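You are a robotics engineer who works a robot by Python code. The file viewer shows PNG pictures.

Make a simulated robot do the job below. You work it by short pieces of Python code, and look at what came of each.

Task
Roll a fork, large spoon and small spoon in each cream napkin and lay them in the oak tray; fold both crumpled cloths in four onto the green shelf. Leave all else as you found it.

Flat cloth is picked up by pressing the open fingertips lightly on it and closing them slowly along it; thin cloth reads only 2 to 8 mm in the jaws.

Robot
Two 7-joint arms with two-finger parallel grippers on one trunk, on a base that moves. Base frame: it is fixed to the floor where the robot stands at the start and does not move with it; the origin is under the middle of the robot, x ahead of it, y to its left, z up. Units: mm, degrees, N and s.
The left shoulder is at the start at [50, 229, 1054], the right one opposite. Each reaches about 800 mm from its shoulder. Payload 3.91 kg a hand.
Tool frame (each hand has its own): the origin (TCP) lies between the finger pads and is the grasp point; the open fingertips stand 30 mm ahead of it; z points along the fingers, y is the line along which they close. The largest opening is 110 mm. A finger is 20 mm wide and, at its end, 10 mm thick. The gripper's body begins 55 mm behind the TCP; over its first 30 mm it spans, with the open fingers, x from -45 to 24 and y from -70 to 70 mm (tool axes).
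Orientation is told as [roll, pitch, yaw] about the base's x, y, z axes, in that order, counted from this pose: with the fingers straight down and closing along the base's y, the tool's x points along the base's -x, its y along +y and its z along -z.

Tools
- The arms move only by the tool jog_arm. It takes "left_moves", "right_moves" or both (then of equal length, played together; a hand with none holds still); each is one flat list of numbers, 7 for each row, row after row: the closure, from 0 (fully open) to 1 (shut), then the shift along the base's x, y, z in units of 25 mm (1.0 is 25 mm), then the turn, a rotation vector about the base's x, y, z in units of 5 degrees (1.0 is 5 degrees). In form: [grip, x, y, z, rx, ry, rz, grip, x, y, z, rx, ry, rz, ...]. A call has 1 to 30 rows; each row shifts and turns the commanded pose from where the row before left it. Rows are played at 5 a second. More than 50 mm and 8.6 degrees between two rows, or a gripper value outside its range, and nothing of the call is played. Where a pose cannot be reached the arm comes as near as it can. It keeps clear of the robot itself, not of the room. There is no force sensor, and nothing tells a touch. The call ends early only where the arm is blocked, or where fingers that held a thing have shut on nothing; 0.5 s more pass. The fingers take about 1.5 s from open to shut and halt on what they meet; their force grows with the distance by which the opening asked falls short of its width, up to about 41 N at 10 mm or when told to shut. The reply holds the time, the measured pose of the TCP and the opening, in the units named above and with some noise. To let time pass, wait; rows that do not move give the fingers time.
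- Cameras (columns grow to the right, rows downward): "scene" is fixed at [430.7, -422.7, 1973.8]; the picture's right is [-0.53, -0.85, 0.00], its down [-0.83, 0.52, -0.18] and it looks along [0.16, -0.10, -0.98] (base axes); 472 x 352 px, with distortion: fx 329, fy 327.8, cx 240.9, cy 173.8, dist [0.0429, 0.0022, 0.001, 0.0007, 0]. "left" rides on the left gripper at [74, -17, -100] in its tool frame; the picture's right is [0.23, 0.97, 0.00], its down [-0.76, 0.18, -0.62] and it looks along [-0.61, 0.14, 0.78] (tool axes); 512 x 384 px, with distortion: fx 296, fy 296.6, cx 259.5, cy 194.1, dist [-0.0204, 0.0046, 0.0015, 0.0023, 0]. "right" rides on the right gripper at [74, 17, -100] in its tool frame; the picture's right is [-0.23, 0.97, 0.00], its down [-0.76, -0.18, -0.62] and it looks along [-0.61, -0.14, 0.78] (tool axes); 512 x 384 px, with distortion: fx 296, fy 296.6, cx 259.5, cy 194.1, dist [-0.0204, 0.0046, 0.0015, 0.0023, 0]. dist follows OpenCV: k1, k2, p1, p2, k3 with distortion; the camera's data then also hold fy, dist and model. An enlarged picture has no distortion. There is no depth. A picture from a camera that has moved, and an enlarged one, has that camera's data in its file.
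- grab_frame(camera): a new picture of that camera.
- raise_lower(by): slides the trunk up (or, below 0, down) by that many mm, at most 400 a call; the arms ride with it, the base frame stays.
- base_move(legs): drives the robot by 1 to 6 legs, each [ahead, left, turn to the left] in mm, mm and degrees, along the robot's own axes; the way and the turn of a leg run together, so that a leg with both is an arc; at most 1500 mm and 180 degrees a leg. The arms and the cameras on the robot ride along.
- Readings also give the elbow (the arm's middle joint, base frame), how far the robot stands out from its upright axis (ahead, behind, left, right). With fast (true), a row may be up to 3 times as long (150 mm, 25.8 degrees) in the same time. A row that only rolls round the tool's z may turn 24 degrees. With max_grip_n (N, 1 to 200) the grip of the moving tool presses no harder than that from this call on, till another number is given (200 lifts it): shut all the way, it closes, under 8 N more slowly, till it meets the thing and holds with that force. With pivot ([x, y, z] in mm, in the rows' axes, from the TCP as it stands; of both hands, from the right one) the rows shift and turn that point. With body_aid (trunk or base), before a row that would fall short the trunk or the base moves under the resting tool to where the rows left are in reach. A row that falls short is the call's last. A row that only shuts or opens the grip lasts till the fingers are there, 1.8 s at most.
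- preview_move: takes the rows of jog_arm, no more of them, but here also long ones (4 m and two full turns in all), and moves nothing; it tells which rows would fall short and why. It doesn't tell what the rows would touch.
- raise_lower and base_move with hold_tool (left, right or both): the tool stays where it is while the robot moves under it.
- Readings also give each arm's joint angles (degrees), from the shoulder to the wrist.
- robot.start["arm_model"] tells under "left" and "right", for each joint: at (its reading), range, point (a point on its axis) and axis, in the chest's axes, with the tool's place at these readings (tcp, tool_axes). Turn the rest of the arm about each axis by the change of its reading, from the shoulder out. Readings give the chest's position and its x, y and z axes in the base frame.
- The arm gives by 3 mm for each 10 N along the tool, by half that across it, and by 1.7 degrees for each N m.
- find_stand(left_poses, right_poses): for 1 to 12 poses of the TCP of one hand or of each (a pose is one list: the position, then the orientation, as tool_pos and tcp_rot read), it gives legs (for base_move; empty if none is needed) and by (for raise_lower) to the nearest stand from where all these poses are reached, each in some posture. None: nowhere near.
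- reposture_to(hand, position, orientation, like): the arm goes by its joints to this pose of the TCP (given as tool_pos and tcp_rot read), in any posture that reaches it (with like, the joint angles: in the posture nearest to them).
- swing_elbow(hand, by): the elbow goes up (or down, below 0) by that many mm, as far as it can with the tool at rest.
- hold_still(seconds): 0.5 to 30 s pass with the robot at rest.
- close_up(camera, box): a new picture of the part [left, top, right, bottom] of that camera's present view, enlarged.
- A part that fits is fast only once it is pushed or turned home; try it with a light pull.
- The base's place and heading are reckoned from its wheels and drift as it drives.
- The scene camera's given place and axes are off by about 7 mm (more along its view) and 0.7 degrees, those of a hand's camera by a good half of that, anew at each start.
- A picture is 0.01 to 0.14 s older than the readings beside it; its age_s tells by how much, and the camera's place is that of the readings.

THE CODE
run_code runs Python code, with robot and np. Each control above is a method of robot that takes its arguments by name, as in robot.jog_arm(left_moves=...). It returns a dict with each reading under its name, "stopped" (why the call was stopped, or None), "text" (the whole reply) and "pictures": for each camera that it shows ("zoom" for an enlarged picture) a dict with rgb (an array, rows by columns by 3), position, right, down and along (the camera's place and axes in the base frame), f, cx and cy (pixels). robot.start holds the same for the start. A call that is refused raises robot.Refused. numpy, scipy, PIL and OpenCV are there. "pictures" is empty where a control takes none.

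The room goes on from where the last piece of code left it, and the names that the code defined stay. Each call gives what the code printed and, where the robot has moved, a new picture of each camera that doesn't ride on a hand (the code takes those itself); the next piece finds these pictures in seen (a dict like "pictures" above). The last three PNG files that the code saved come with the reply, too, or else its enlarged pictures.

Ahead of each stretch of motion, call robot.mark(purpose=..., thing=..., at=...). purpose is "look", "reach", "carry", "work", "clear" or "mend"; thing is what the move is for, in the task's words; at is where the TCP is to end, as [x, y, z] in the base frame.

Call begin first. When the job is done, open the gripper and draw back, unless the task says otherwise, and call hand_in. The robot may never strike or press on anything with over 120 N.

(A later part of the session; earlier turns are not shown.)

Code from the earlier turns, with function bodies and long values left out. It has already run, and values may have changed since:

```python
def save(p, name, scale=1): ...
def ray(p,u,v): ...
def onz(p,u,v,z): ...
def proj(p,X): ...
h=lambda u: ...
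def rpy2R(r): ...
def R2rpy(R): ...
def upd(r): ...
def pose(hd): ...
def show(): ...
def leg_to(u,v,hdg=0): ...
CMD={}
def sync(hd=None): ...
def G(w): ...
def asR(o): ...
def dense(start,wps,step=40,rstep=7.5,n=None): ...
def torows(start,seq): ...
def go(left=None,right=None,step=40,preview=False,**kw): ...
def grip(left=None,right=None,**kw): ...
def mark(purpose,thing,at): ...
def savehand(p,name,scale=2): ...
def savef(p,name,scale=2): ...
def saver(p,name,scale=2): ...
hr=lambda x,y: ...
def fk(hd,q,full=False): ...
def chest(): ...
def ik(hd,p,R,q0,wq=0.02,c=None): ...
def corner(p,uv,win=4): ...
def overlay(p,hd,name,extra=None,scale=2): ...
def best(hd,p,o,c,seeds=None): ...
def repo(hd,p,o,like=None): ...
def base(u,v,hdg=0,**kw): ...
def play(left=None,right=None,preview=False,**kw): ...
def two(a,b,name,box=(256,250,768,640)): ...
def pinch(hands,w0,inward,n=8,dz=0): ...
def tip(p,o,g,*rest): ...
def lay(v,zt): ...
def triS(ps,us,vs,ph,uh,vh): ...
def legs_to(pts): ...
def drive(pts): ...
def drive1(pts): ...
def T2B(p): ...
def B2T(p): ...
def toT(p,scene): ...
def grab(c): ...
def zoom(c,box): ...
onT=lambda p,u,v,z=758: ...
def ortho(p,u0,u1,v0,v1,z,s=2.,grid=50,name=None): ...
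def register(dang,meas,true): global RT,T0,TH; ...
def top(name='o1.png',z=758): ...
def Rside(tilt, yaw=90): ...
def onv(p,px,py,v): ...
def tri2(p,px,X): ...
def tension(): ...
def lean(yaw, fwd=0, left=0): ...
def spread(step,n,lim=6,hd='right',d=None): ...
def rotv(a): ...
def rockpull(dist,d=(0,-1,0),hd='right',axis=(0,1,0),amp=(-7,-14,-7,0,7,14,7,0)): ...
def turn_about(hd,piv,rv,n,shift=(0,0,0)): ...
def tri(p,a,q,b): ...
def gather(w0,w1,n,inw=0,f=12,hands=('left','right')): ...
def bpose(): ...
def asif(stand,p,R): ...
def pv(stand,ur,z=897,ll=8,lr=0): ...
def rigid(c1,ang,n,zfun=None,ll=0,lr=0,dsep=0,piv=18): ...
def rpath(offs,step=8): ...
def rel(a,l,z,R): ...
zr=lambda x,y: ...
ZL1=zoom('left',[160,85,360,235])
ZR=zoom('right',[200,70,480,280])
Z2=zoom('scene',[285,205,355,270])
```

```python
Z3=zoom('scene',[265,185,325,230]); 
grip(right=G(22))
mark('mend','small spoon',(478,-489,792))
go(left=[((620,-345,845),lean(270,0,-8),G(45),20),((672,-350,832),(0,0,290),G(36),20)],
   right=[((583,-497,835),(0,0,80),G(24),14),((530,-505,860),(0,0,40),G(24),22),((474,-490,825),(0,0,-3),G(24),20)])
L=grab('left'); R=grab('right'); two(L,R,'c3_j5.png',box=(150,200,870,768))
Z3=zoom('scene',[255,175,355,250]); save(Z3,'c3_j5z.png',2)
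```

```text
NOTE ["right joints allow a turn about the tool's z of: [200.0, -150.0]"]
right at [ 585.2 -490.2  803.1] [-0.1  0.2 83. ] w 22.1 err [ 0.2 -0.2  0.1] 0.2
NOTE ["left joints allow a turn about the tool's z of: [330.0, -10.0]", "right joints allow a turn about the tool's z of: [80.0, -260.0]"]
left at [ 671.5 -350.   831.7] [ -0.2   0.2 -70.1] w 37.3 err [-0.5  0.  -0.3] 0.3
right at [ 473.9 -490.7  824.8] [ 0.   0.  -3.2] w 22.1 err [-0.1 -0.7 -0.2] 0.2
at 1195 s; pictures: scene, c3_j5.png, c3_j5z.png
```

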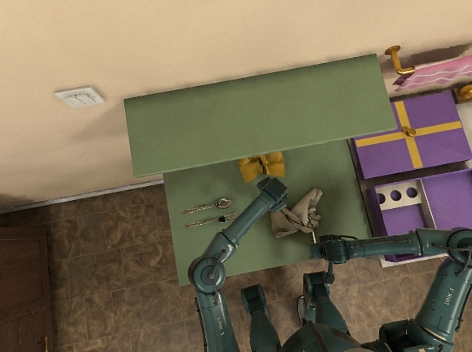

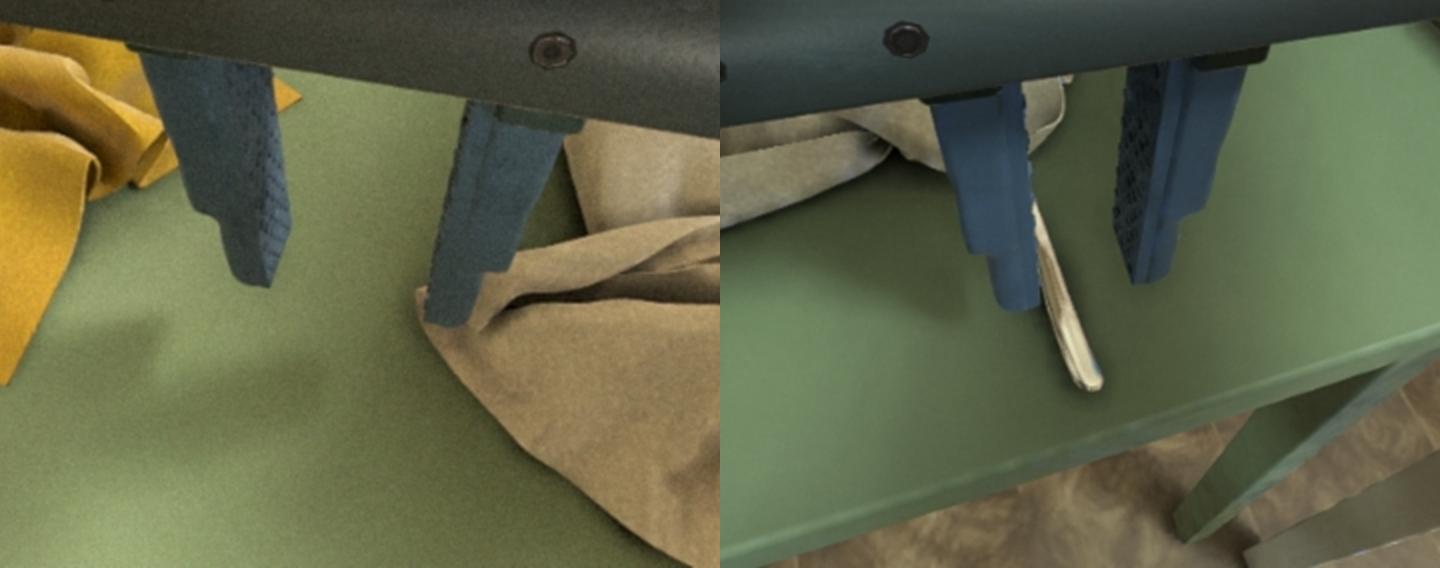

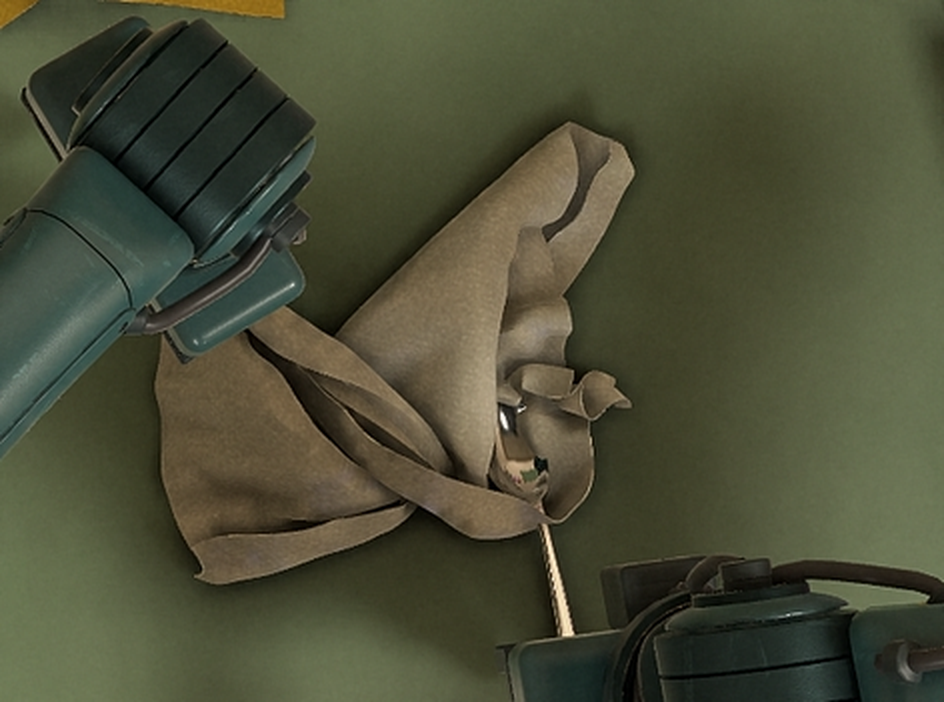

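```python
for q in [(570,490),(625,532),(660,470),(610,570)]: print(onT(L,*hr(*q),766).round())
for q in [(1092-720+150,388+200),(1055-720+150,290+200),(1037-720+150,215+200)]: print(onT(R,*hr(*q),762).round(1))
```

```text
[ 661. -370.  766.]
[ 641. -367.  766.]
[ 640. -392.  766.]
[ 639. -354.  766.]
[ 453.6 -490.7  762. ]
[ 485.4 -488.8  762. ]
[ 514.1 -490.4  762. ]
at 1195 s; pictures: none, as the robot has not moved
```

```python
go(left=[((651,-371,812),(0,0,288),G(36),14),((651,-372,791),(0,0,288),G(36),7)],right=[((470,-489,810),(0,0,0),G(22),14),((470,-489,791.3),(0,0,0),G(22),7)])
grip(left=1.0,right=1.0,max_grip_n=25)
L=grab('left'); R=grab('right'); two(L,R,'c3_j6.png',box=(150,200,870,768))
```

```text
NOTE ["left joints allow a turn about the tool's z of: [340.0, -20.0]", "right joints allow a turn about the tool's z of: [80.0, -260.0]"]
left at [ 651.  -372.2  791.4] [ -0.1   0.2 -72. ] w 37.3 err [-0.  -0.2  0.4] 0.2
right at [ 470.2 -488.6  791.4] [0.1 0.  0.1] w 22.1 err [0.2 0.4 0.1] 0.1
NOTE ["left joints allow a turn about the tool's z of: [340.0, -20.0]", "right joints allow a turn about the tool's z of: [80.0, -260.0]"]
left at [ 650.6 -371.9  791.8] [ -0.2   0.1 -72. ] w 2.3 err [-0.4  0.1  0.8] 0.2
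right at [ 469.9 -488.5  791.5] [ 0.1 -0.1  0.1] w 7.9 err [-0.1  0.5  0.2] 0.2
at 1199 s; pictures: scene, c3_j6.png
```

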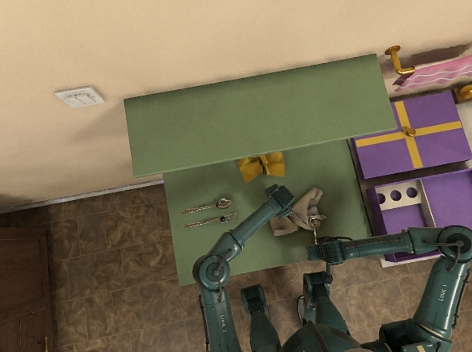

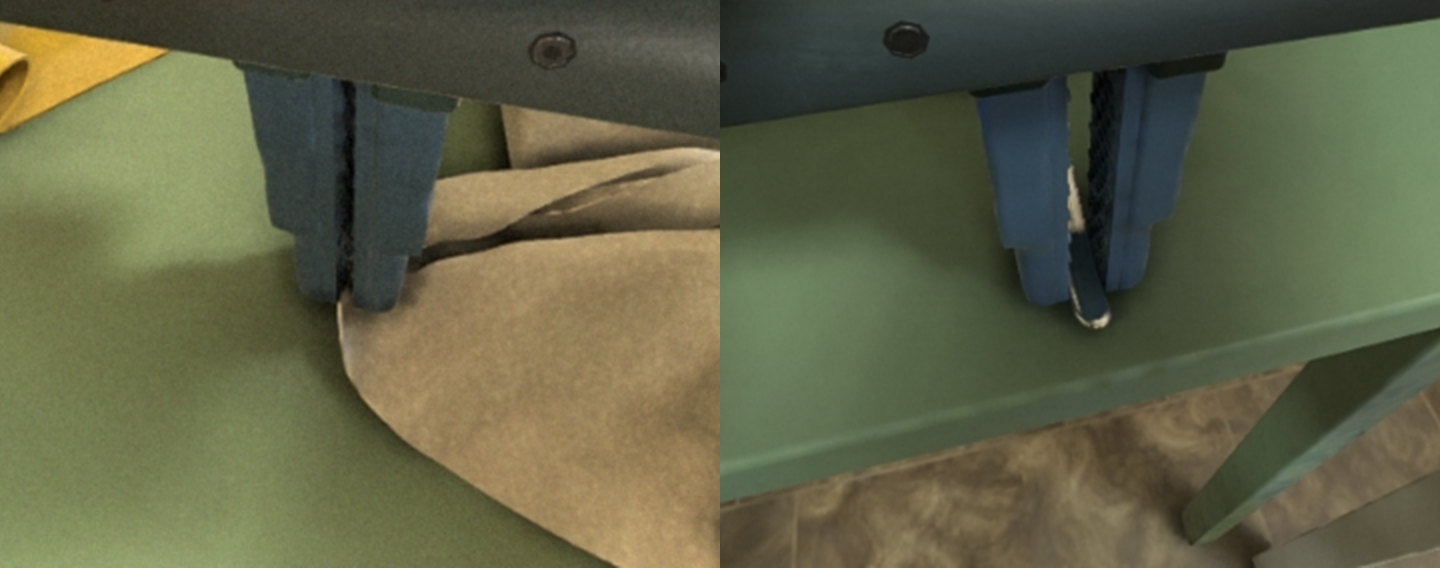

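```python
go(left=[((651,-372,797),(0,0,285),1.0,4),((651,-368,799),(0,0,280),1.0,10)],right=[((470,-491,805),(0,0,3),1.0,6),((482,-545,835),(0,0,42),1.0,12)])
print(tension())
spread(7,7,lim=5.5,hd='right',d=(-0.55,-0.8,0.2))
Z3=zoom('scene',[265,185,365,260]); save(Z3,'c3_j7z.png',2)
```

```text
NOTE ["left joints allow a turn about the tool's z of: [330.0, -10.0]", "right joints allow a turn about the tool's z of: [140.0, -200.0]"]
left at [ 651.2 -368.   798.9] [ -0.3   0.  -79.9] w 2.3 err [ 0.2  0.  -0.1] 0.3
right at [ 482.4 -544.9  835.1] [ 0.   0.  42.1] w 2.0 err [0.4 0.1 0.1] 0.1
0.14115886919490542
sep 254.0 tension mm 0.7 w 2.3 1.7
sep 260.0 tension mm 1.4 w 2.3 1.7
sep 266.0 tension mm 2.5 w 2.3 1.7
sep 273.0 tension mm 2.2 w 2.3 1.7
sep 281.0 tension mm 1.1 w 2.3 1.3
sep 287.0 tension mm 2.1 w 2.3 1.7
sep 295.0 tension mm 0.7 w 2.3 1.7
at 1209 s; pictures: scene, c3_j7z.png
```

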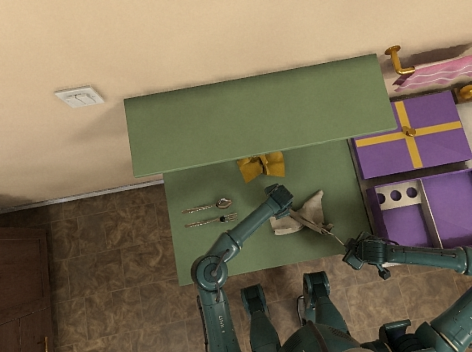

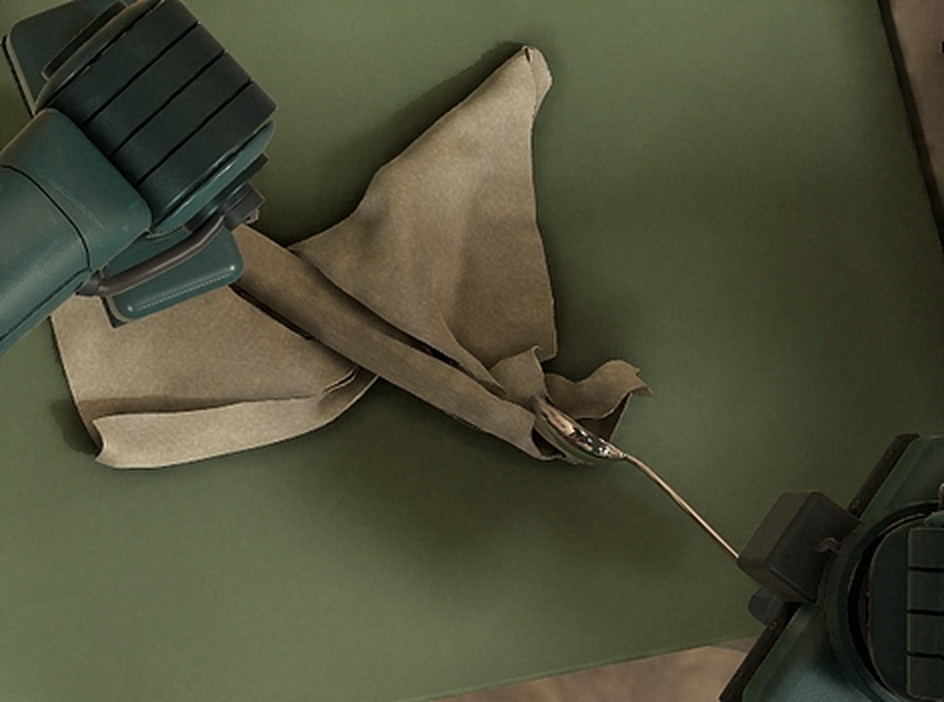

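```python
spread(8,4,lim=5.5,hd='left',d=(0.55,0.8,0.0))
Z3=zoom('scene',[305,215,365,260]); save(Z3,'c3_j8z.png',2); print(CMD['right'][0],CMD['left'][0])
R=grab('right'); ZR=zoom('right',[170,85,350,220]); saver(ZR,'c3_j8r.png',2)
```

```text
sep 302.0 tension mm 1.4 w 2.3 1.7
sep 311.0 tension mm 0.5 w 2.3 1.7
sep 319.0 tension mm 0.3 w 2.3 1.3
sep 325.0 tension mm 2.2 w 2.3 1.3
[ 454.8 -584.5  844.9] [ 669.1 -341.6  799. ]
at 1213 s; pictures: scene, c3_j8z.png, c3_j8r.png
```

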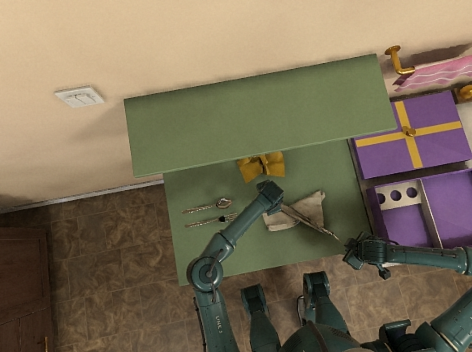

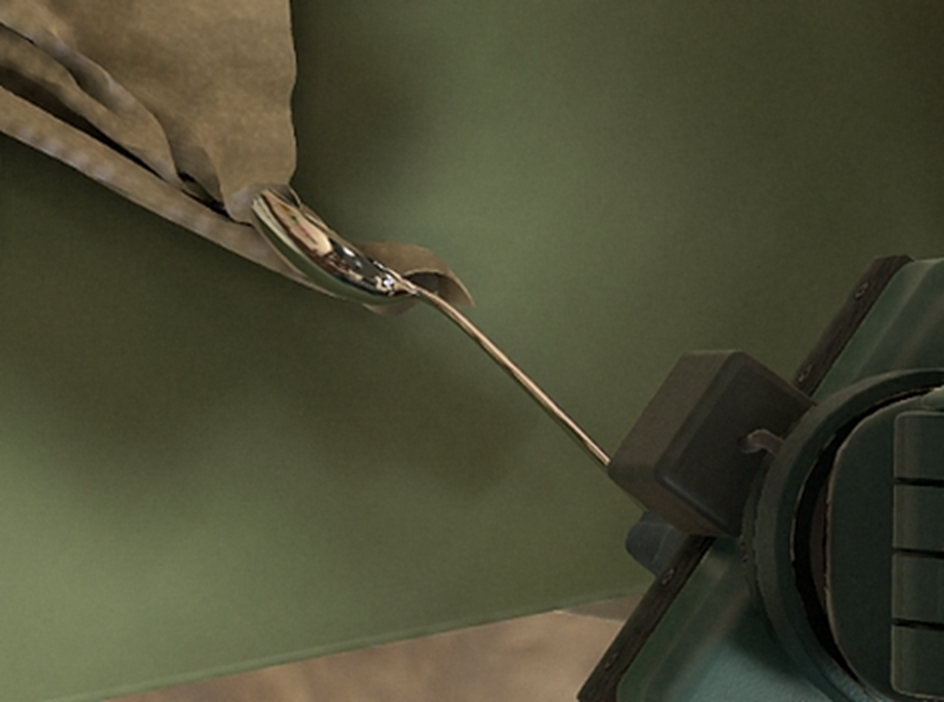

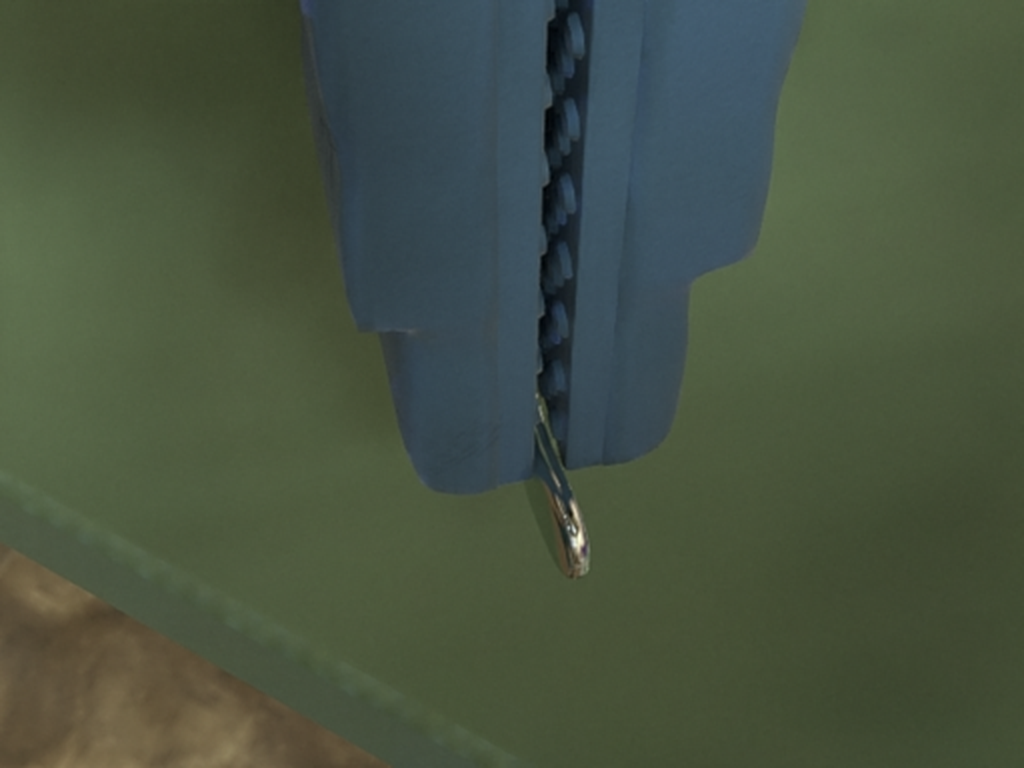

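```python
go(right=[((490,-611,846),(0,0,50),1.0,9)])
print(tension())
spread(5,6,lim=4.5,hd='left',d=(0.5,0.85,0.0))
Z3=zoom('scene',[300,205,360,250]); save(Z3,'c3_j9z.png',2); print(CMD['right'][0],CMD['left'][0])
```

```text
NOTE ["right joints allow a turn about the tool's z of: [160.0, -180.0]"]
right at [ 490.2 -611.   846.1] [-0.   0.1 50.1] w 1.3 err [0.2 0.  0.1] 0.1
1.0752532458165474
sep 330.0 tension mm 1.7 w 2.3 1.3
sep 334.0 tension mm 2.9 w 2.3 1.3
sep 338.0 tension mm 3.9 w 2.3 1.3
sep 341.0 tension mm 5.4 w 2.3 1.3
[ 490. -611.  846.] [ 679.3 -324.4  799. ]
at 1220 s; pictures: scene, c3_j9z.png
```

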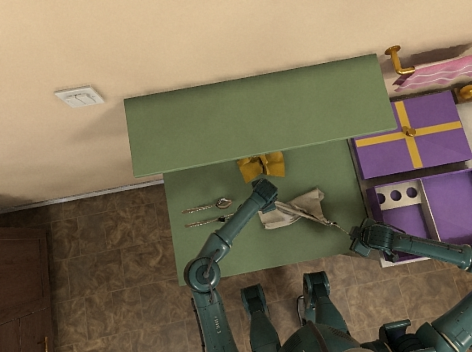

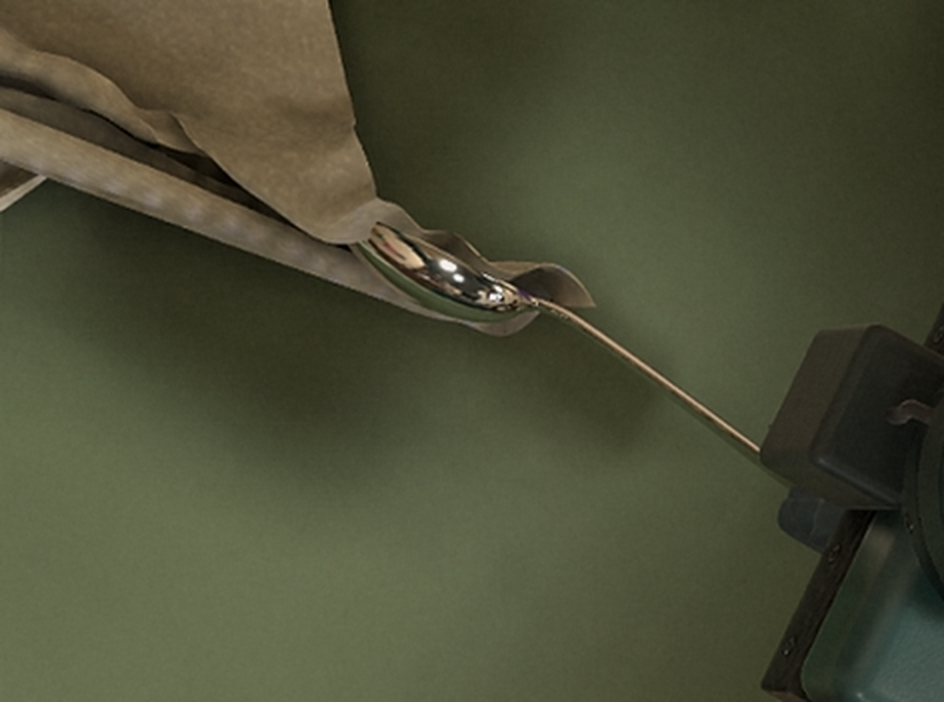

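```python
t=rockpull(0.0,d=(-0.5,-0.85,0),hd='right',axis=(0.58,0.80,-0.12),amp=(-7,-14,-21,-14,-7,0,7,14,21,14,7,0))
if t<4.5: spread(5,4,lim=4.5,hd='left',d=(0.5,0.85,0.0))
Z3=zoom('scene',[295,200,365,252.5]); save(Z3,'c3_k1z.png',2)
```

```text
sep 345.0 tension 1.5 w 2.3 1.3
sep 348.0 tension mm 3.2 w 2.3 1.3
sep 353.0 tension mm 3.5 w 2.3 1.3
sep 360.0 tension mm 1.1 w 2.3 1.3
sep 363.0 tension mm 3.1 w 2.3 1.3
at 1229 s; pictures: scene, c3_k1z.png
```

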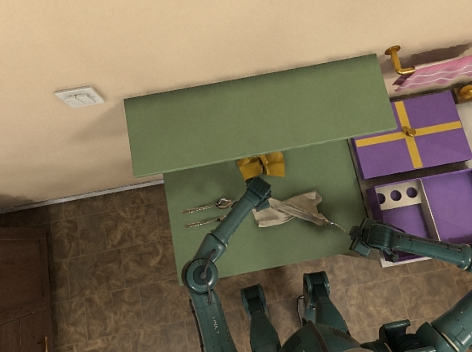

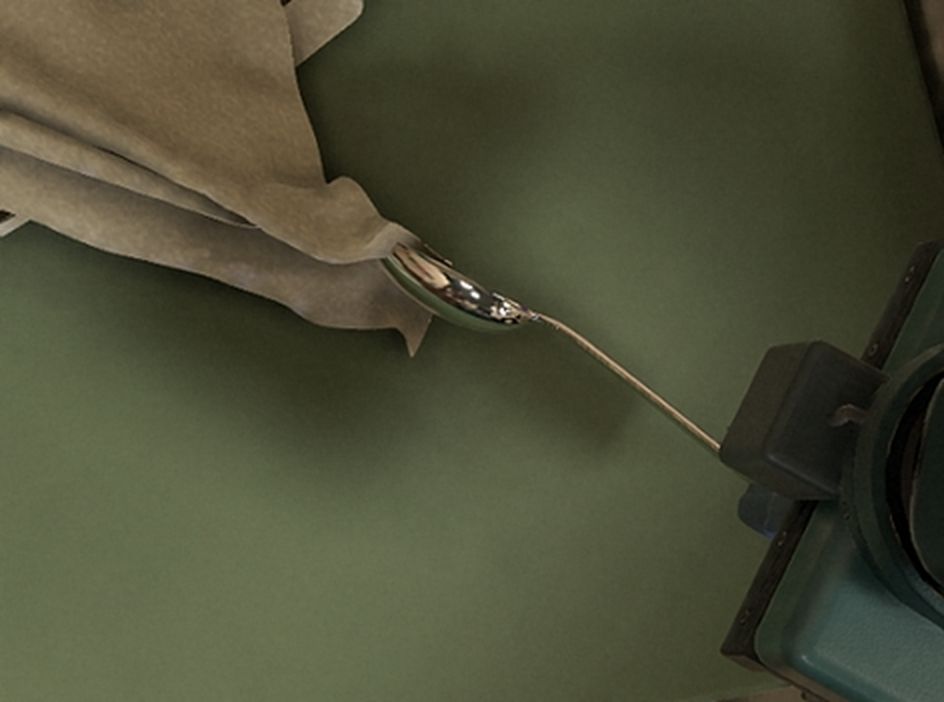

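```python
spread(5,3,lim=4.3,hd='left',d=(0.3,0.95,0.0))
if tension()>2:
    t=rockpull(0.0,d=(-0.5,-0.85,0),hd='right',axis=(0.58,0.80,-0.12),amp=(-7,-14,-21,-14,-7,0,7,14,21,14,7,0))
    if t<4.5: spread(5,4,lim=4.5,hd='left',d=(0.3,0.95,0.0))
Z3=zoom('scene',[295,200,365,252.5]); save(Z3,'c3_k2z.png',2)
```

```text
sep 369.0 tension mm 2.4 w 2.3 1.3
sep 372.0 tension mm 4.1 w 2.3 1.3
sep 375.0 tension mm 5.3 w 2.3 1.3
Traceback (most recent call last):
  File "code309", line 3, in <module>
    t=rockpull(0.0,d=(-0.5,-0.85,0),hd='right',axis=(0.58,0.80,-0.12),amp=(-7,-14,-21,-14,-7,0,7,14,21,14,7,0))
  File "code145", line 6, in rockpull
    with contextlib.redirect_stdout(io.StringIO()): play(**{hd:seq})
                                                    ~~~~^^^^^^^^^^^^
  File "code36", line 21, in play
    show(); raise RuntimeError('stopped')
            ^^^^^^^^^^^^^^^^^^^^^^^^^^^^^
RuntimeError: stopped
at 1235 s; pictures: scene
```

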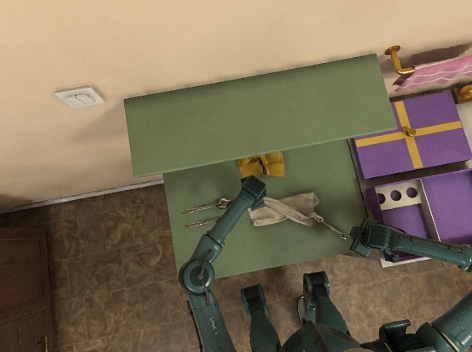

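```python
show()
Z3=zoom('scene',[295,200,365,252.5]); save(Z3,'c3_k3z.png',2)
R=grab('right'); ZR=zoom('right',[130,70,390,265]); saver(ZR,'c3_k3r.png',2)
```

```text
left [ 694.3 -293.1  798.8] [ -0.2   0.1 -79.8] w 2.3 q [93.6, 12.6, -110.0, 62.4, -77.5, 74.9, 146.4] elb [ 479.9  -96.4 1063.9]
right [ 490.8 -610.7  846.7] [ 0.1 -0.1 49.9] w 0.0 q [114.0, 59.9, -120.6, 127.4, 93.8, -75.2, 15.1] elb [ 349.3 -866.3 1111.1]
base [ 130.8 -385.1] 1.3 chest z 1051.2 t 1235.1 stopped stopped in row 12 (right hand): the held thing left the tool; the commanded pose is now the measured one out [620.0, 300.0, 350.0, 560.0]
at 1235 s; pictures: c3_k3z.png, c3_k3r.png
```

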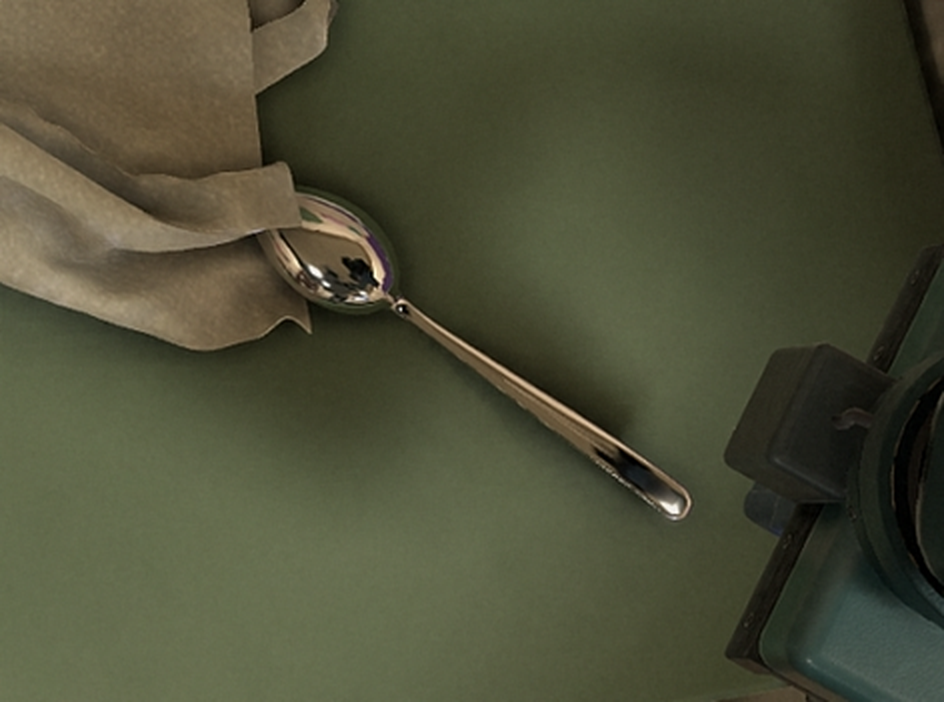

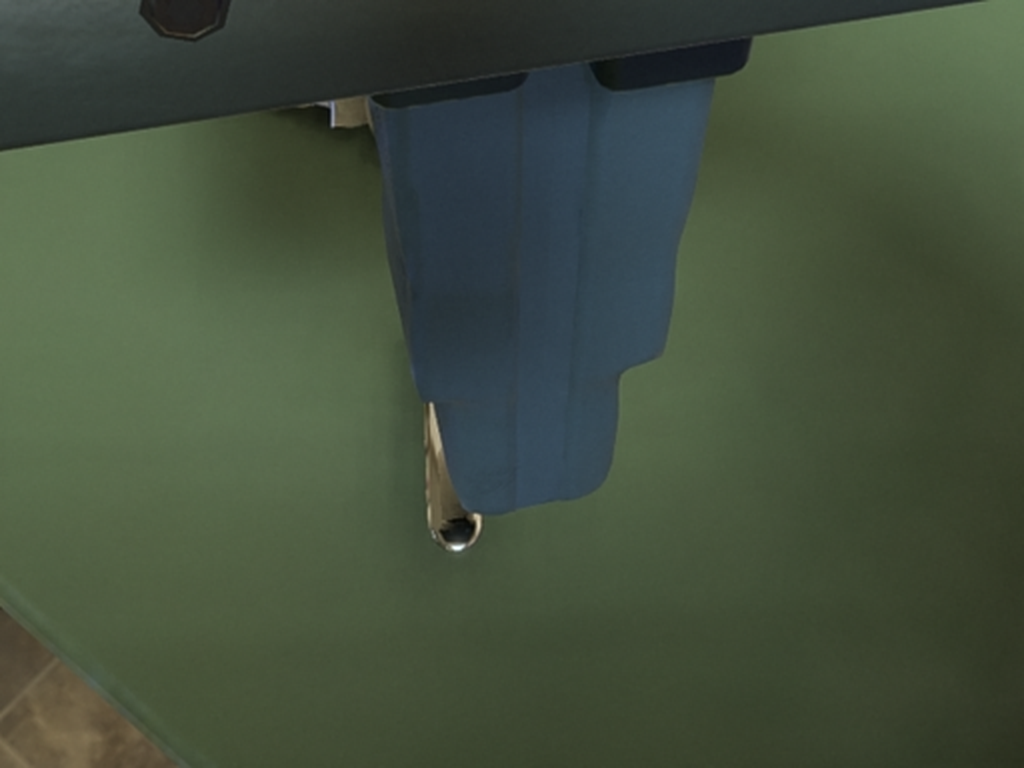

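```python
P=[onT(Z3,q[0]/2,q[1]/2,766) for q in [(685,508),(520,392),(402,308),(270,220)]]; print(np.round(P))
dd=P[2]-P[0]; yaw=np.degrees(np.arctan2(dd[1],dd[0])); print(yaw)
m=P[1]+[6,4,0]
mark('mend','small spoon',(m[0],m[1],793))
go(right=[((505,-590,845),(0,0,yaw),G(26),15),((m[0]-4,m[1]-4,822),(0,0,yaw),G(26),15)])
R=grab('right'); ZR=zoom('right',[190,100,330,205]); saver(ZR,'c3_k4r.png',2)
```

```text
[[ 484. -602.  766.]
 [ 523. -566.  766.]
 [ 551. -540.  766.]
 [ 581. -510.  766.]]
43.22369338420245
NOTE ["right joints allow a turn about the tool's z of: [150.0, -190.0]"]
right at [ 525.  -565.6  821.3] [ 0.1  0.  43.3] w 26.1 err [ 0.2  0.6 -0.7] 0.1
at 1237 s; pictures: scene, c3_k4r.png
```

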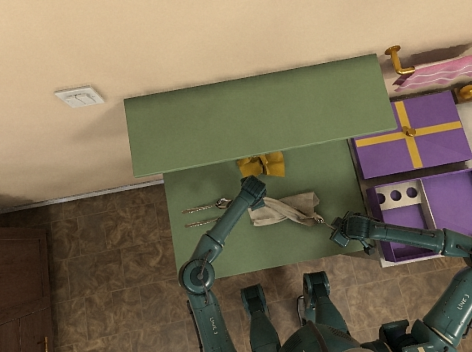

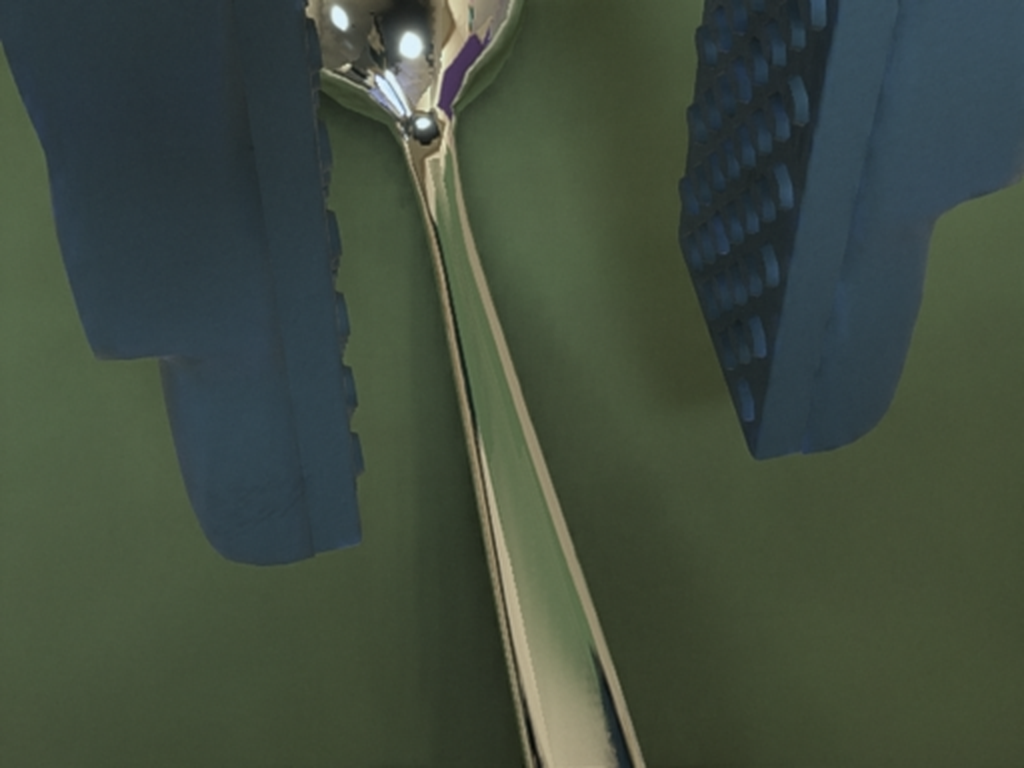

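```python
ZRb=zoom('right',[150,20,370,240]); saver(ZRb,'c3_k5r.png',2); print(ZRb['rgb'].shape)
for nm,q in [('knob',(425,125)),('mid',(510,420)),('low',(580,760))]: print(nm,[onT(ZR,*hr(*q),z).round(1) for z in (760,770)])
```

```text
(384, 512, 3)
knob [array([ 562. , -535.3,  760. ]), array([ 555.7, -539.6,  770. ])]
mid [array([ 538.8, -558. ,  760. ]), array([ 533.9, -560.9,  770. ])]
low [array([ 515.9, -577.5,  760. ]), array([ 512.5, -579.2,  770. ])]
at 1237 s; pictures: c3_k5r.png
```

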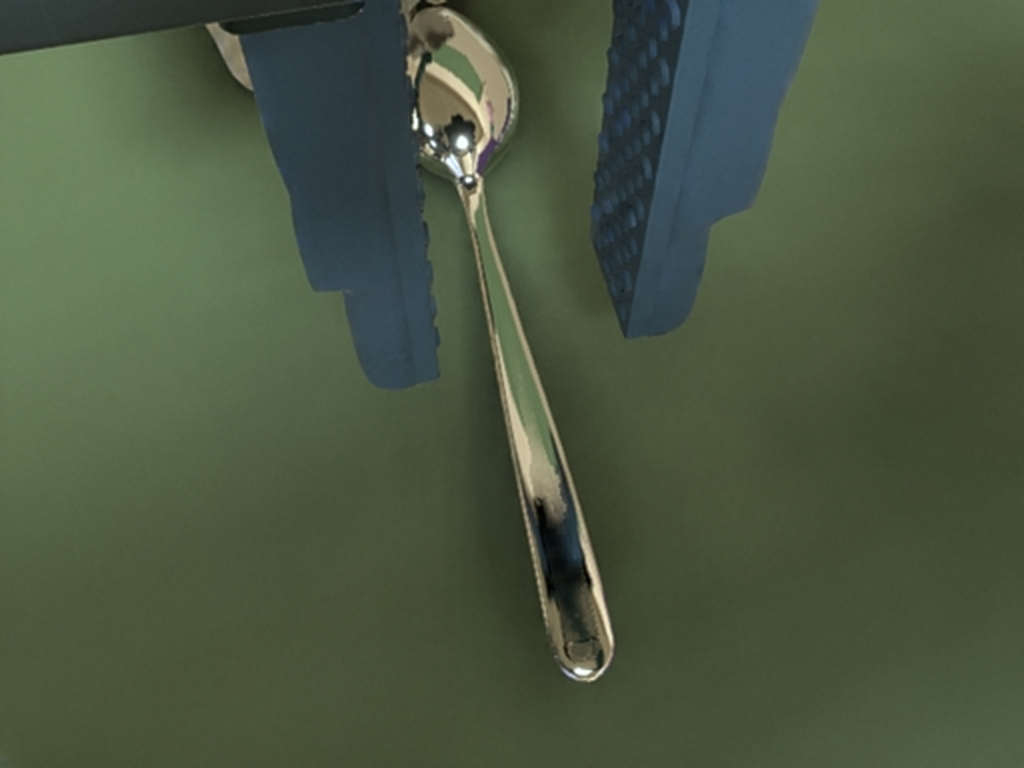

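```python
go(right=[((541,-555,805),(0,0,43),G(18),10),((541,-555,790),(0,0,43),G(18),5)])
grip(right=1.0,max_grip_n=25)
print(tension())
spread(6,6,lim=6,hd='left',d=(0.3,0.9,0.3))
Z3=zoom('scene',[285,195,355,247.5]); save(Z3,'c3_k6z.png',2)
```

```text
NOTE ["right joints allow a turn about the tool's z of: [140.0, -190.0]"]
right at [ 540.9 -554.9  791. ] [ 0.   0.  43.3] w 18.2 err [-0.1  0.1  1. ] 0.3
NOTE ["right joints allow a turn about the tool's z of: [140.0, -190.0]"]
right at [ 541.2 -555.3  791. ] [-0.1  0.1 42.8] w 5.3 err [ 0.2 -0.3  1. ] 0.2
-0.19583978675346364
sep 309.0 tension mm 0.0 w 2.3 5.3
sep 316.0 tension mm -0.7 w 2.3 5.3
sep 321.0 tension mm -0.3 w 2.3 5.3
sep 326.0 tension mm 0.3 w 2.3 5.3
sep 332.0 tension mm -0.1 w 2.3 5.3
sep 338.0 tension mm -0.2 w 2.3 5.3
at 1245 s; pictures: scene, c3_k6z.png
```

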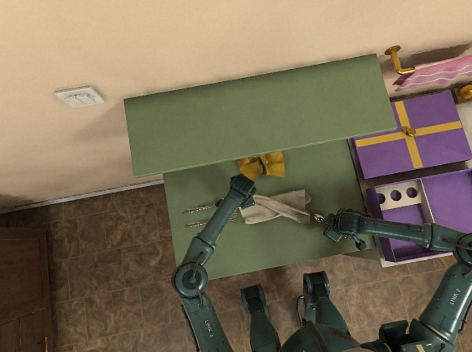

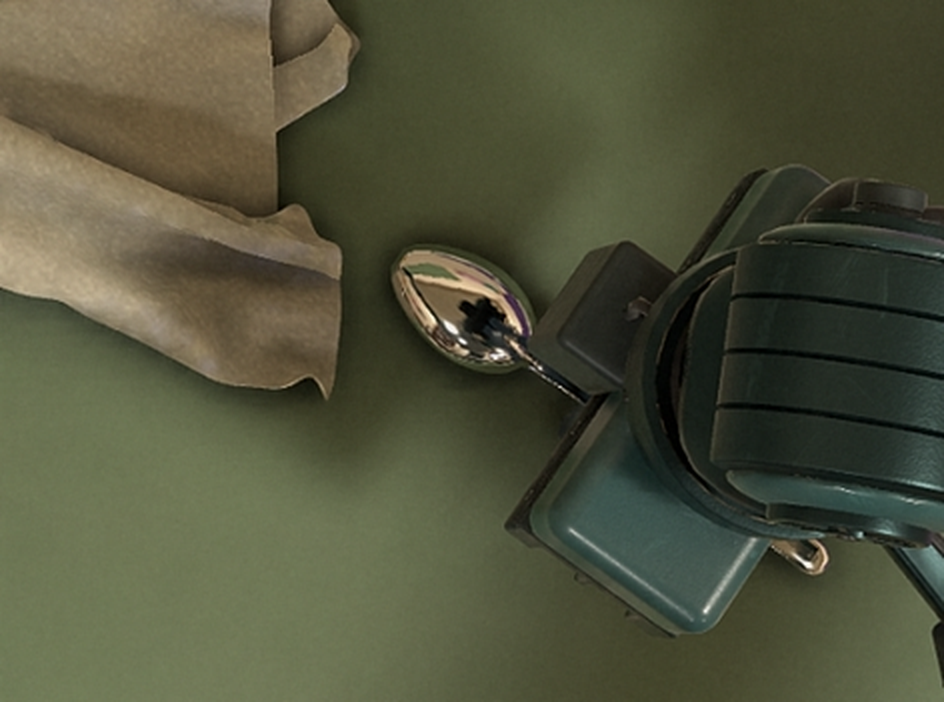

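```python
mark('mend','small spoon',(560,-643,792))
pl=CMD['left'][0]; print(pl)
go(right=[((541,-557,800),(0,0,42),1.0,5),((550,-610,803),(0,0,15),1.0,14),((560,-643,799),(0,0,0),1.0,12),((560,-643,792),(0,0,0),1.0,4)])
grip(right=G(18))
mark('mend','second cream napkin',(590,-370,1150))
go(right=[((558,-643,825),(0,0,3),G(22),14),((540,-630,900),(0,0,45),G(34),25),((540,-620,920),(0,0,85),G(40),25)],
   left=[((680,-285,880),(0,0,275),1.0,20),((610,-345,1020),(0,0,260),1.0,25),((580,-365,1150),(0,0,250),1.0,25)])
L=grab('left'); R=grab('right'); two(L,R,'c3_k7.png',box=(150,200,870,768))
Z3=zoom('scene',[235,170,375,275]); save(Z3,'c3_k7z.png',2)
```

```text
[ 704.8 -260.3  809.9]
NOTE ["right joints allow a turn about the tool's z of: [120.0, -220.0]"]
right at [ 560.5 -643.4  791.9] [ 0.   0.  -0.2] w 5.3 err [ 0.5 -0.4 -0.1] 0.2
NOTE ["right joints allow a turn about the tool's z of: [120.0, -220.0]"]
right at [ 560.  -643.2  792.1] [ 0.  -0.1 -0.2] w 18.5 err [ 0.  -0.2  0.1] 0.2
NOTE ["left joints allow a turn about the tool's z of: [300.0, -70.0]", "right joints allow a turn about the tool's z of: [210.0, -140.0]"]
left at [ 578.9 -364.8 1150. ] [  -0.3    0.  -110. ] w 2.3 err [-1.1  0.2 -0. ] 0.3
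right at [ 540.4 -619.9  919.6] [ 0.1  0.  85.2] w 39.9 err [ 0.4  0.1 -0.4] 0.2
at 1254 s; pictures: scene, c3_k7.png, c3_k7z.png
```

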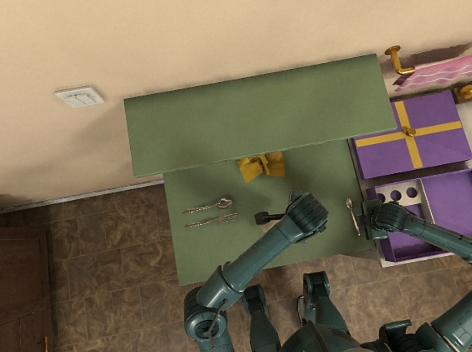

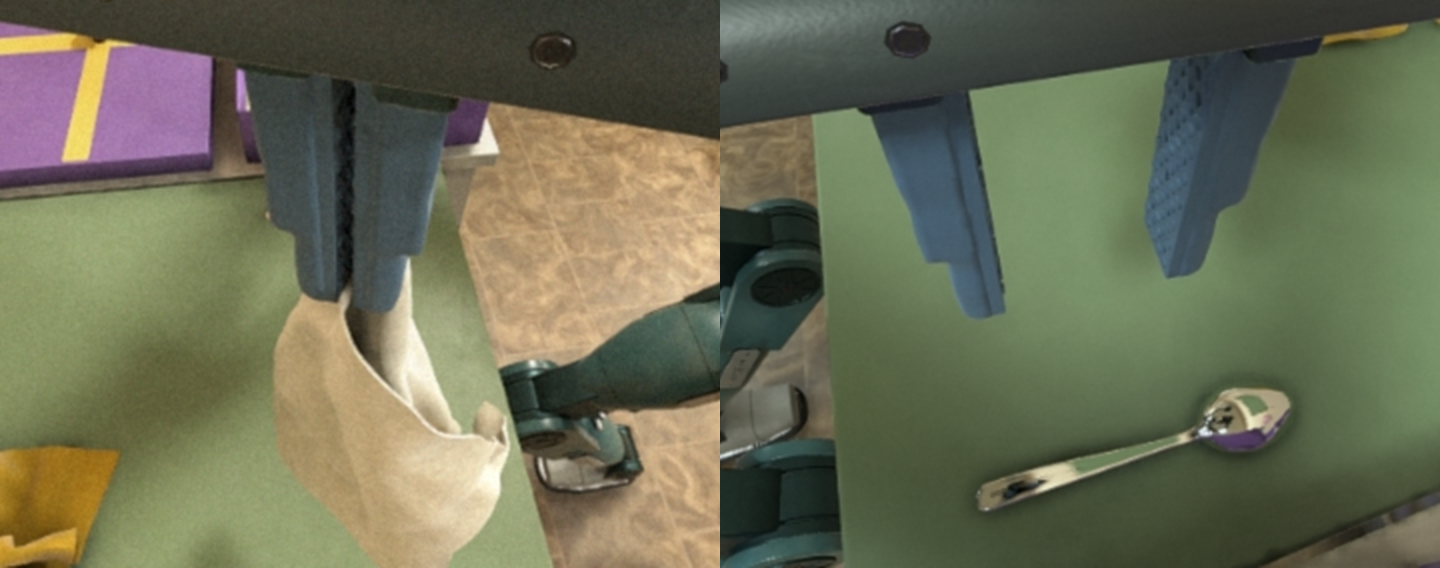

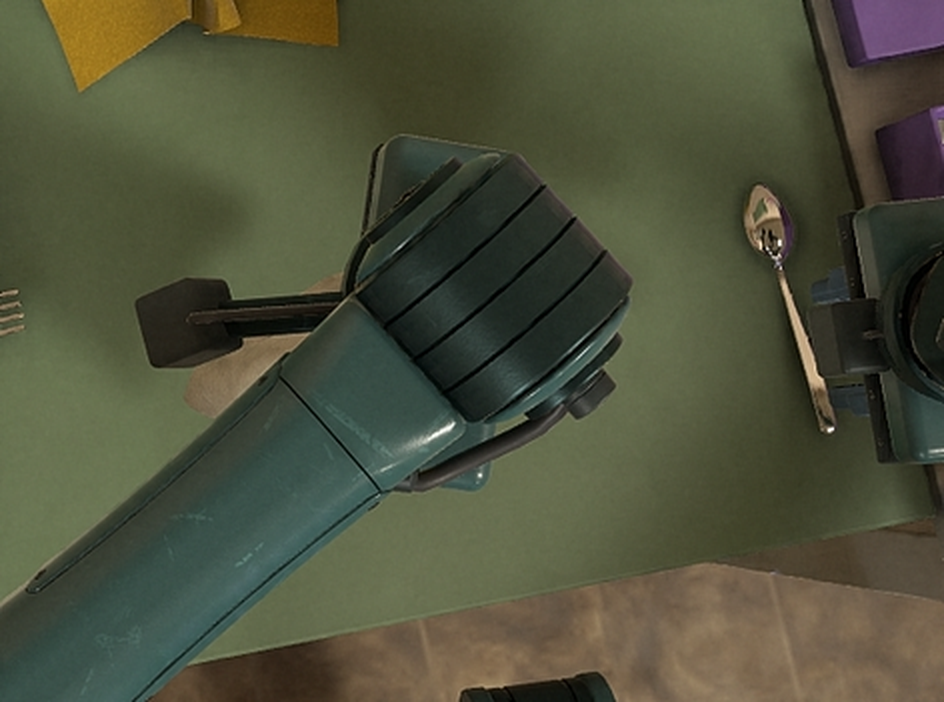

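```python
go(right=[((560,-560,945),lean(90,0,40),G(60),25),((570,-505,945),lean(90,0,75),G(70),25)],preview=True)
go(right=[((560,-560,945),lean(90,0,40),G(60),25),((570,-505,945),lean(90,0,75),G(70),25)])
R=grab('right'); saver(R,'c3_k8r.png',2); L=grab('left'); saver(L,'c3_k8l.png',2)
```

```text
PREVIEW every row is in reach
NOTE ["right joints allow a turn about the tool's z of: [260.0, -120.0]"]
right at [ 570.3 -504.7  944.9] [  0.7 -75.1  89.1] w 71.0 err [ 0.3  0.3 -0.1] 0.3
at 1259 s; pictures: scene, c3_k8r.png, c3_k8l.png
```

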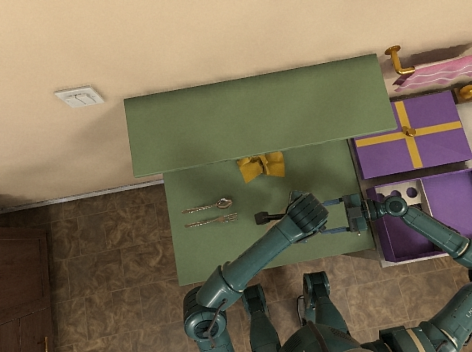

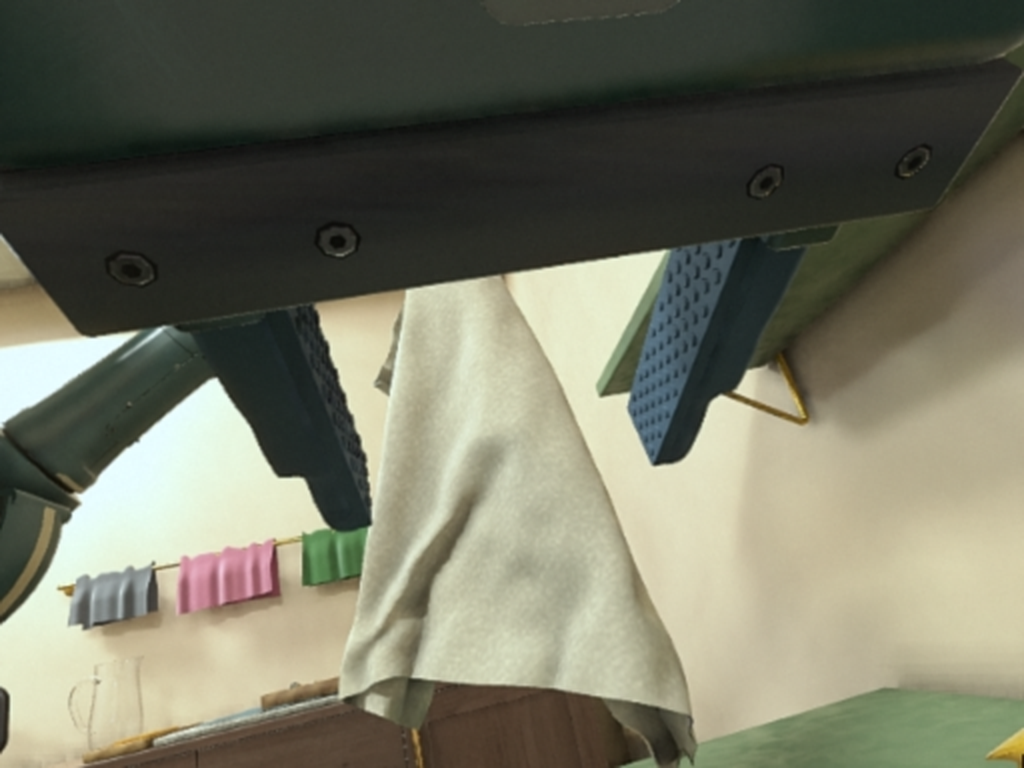

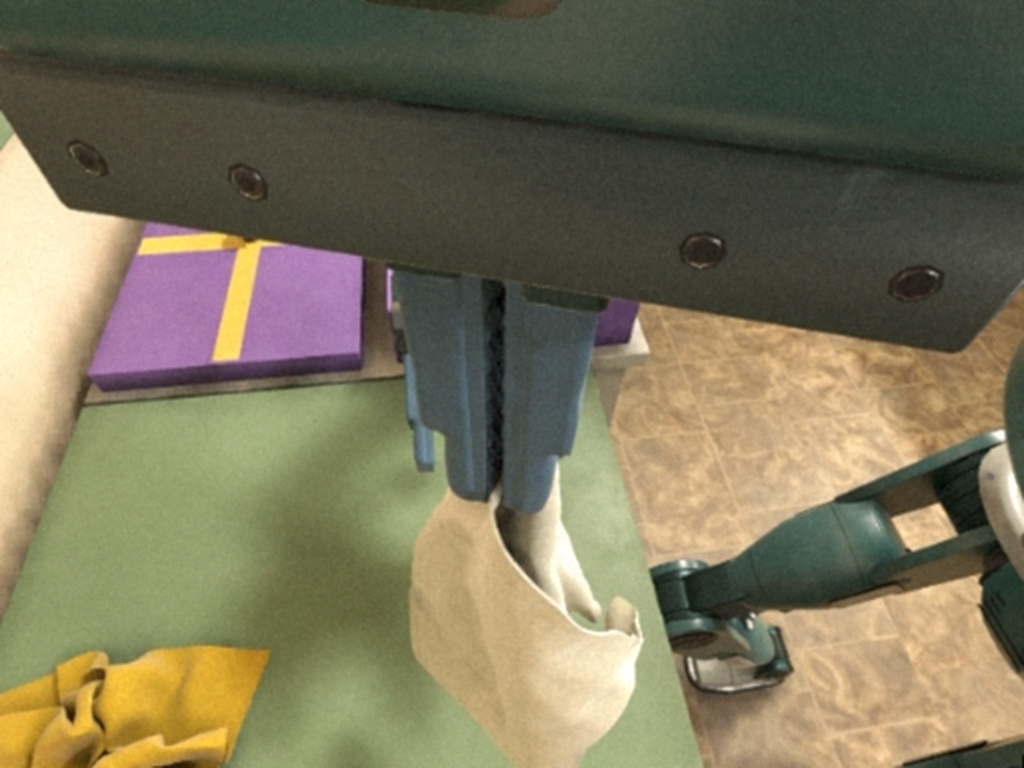

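```python
print(tri(R,hr(380,385),L,hr(635,620)), tri(R,hr(345,697),L,hr(597,615)), tri(R,hr(415,725),L,hr(597,615)))
ZR=zoom('right',[260,0,380,90]); saver(ZR,'c3_k9r.png',2)
ZL=zoom('left',[170,30,290,150]); saver(ZL,'c3_k9l.png',2)
```

```text
(array([ 534., -348., 1024.]), np.float64(3.3)) (array([ 515., -390.,  890.]), np.float64(10.0)) (array([ 525., -391.,  879.]), np.float64(14.1))
at 1262 s; pictures: c3_k9r.png, c3_k9l.png
```

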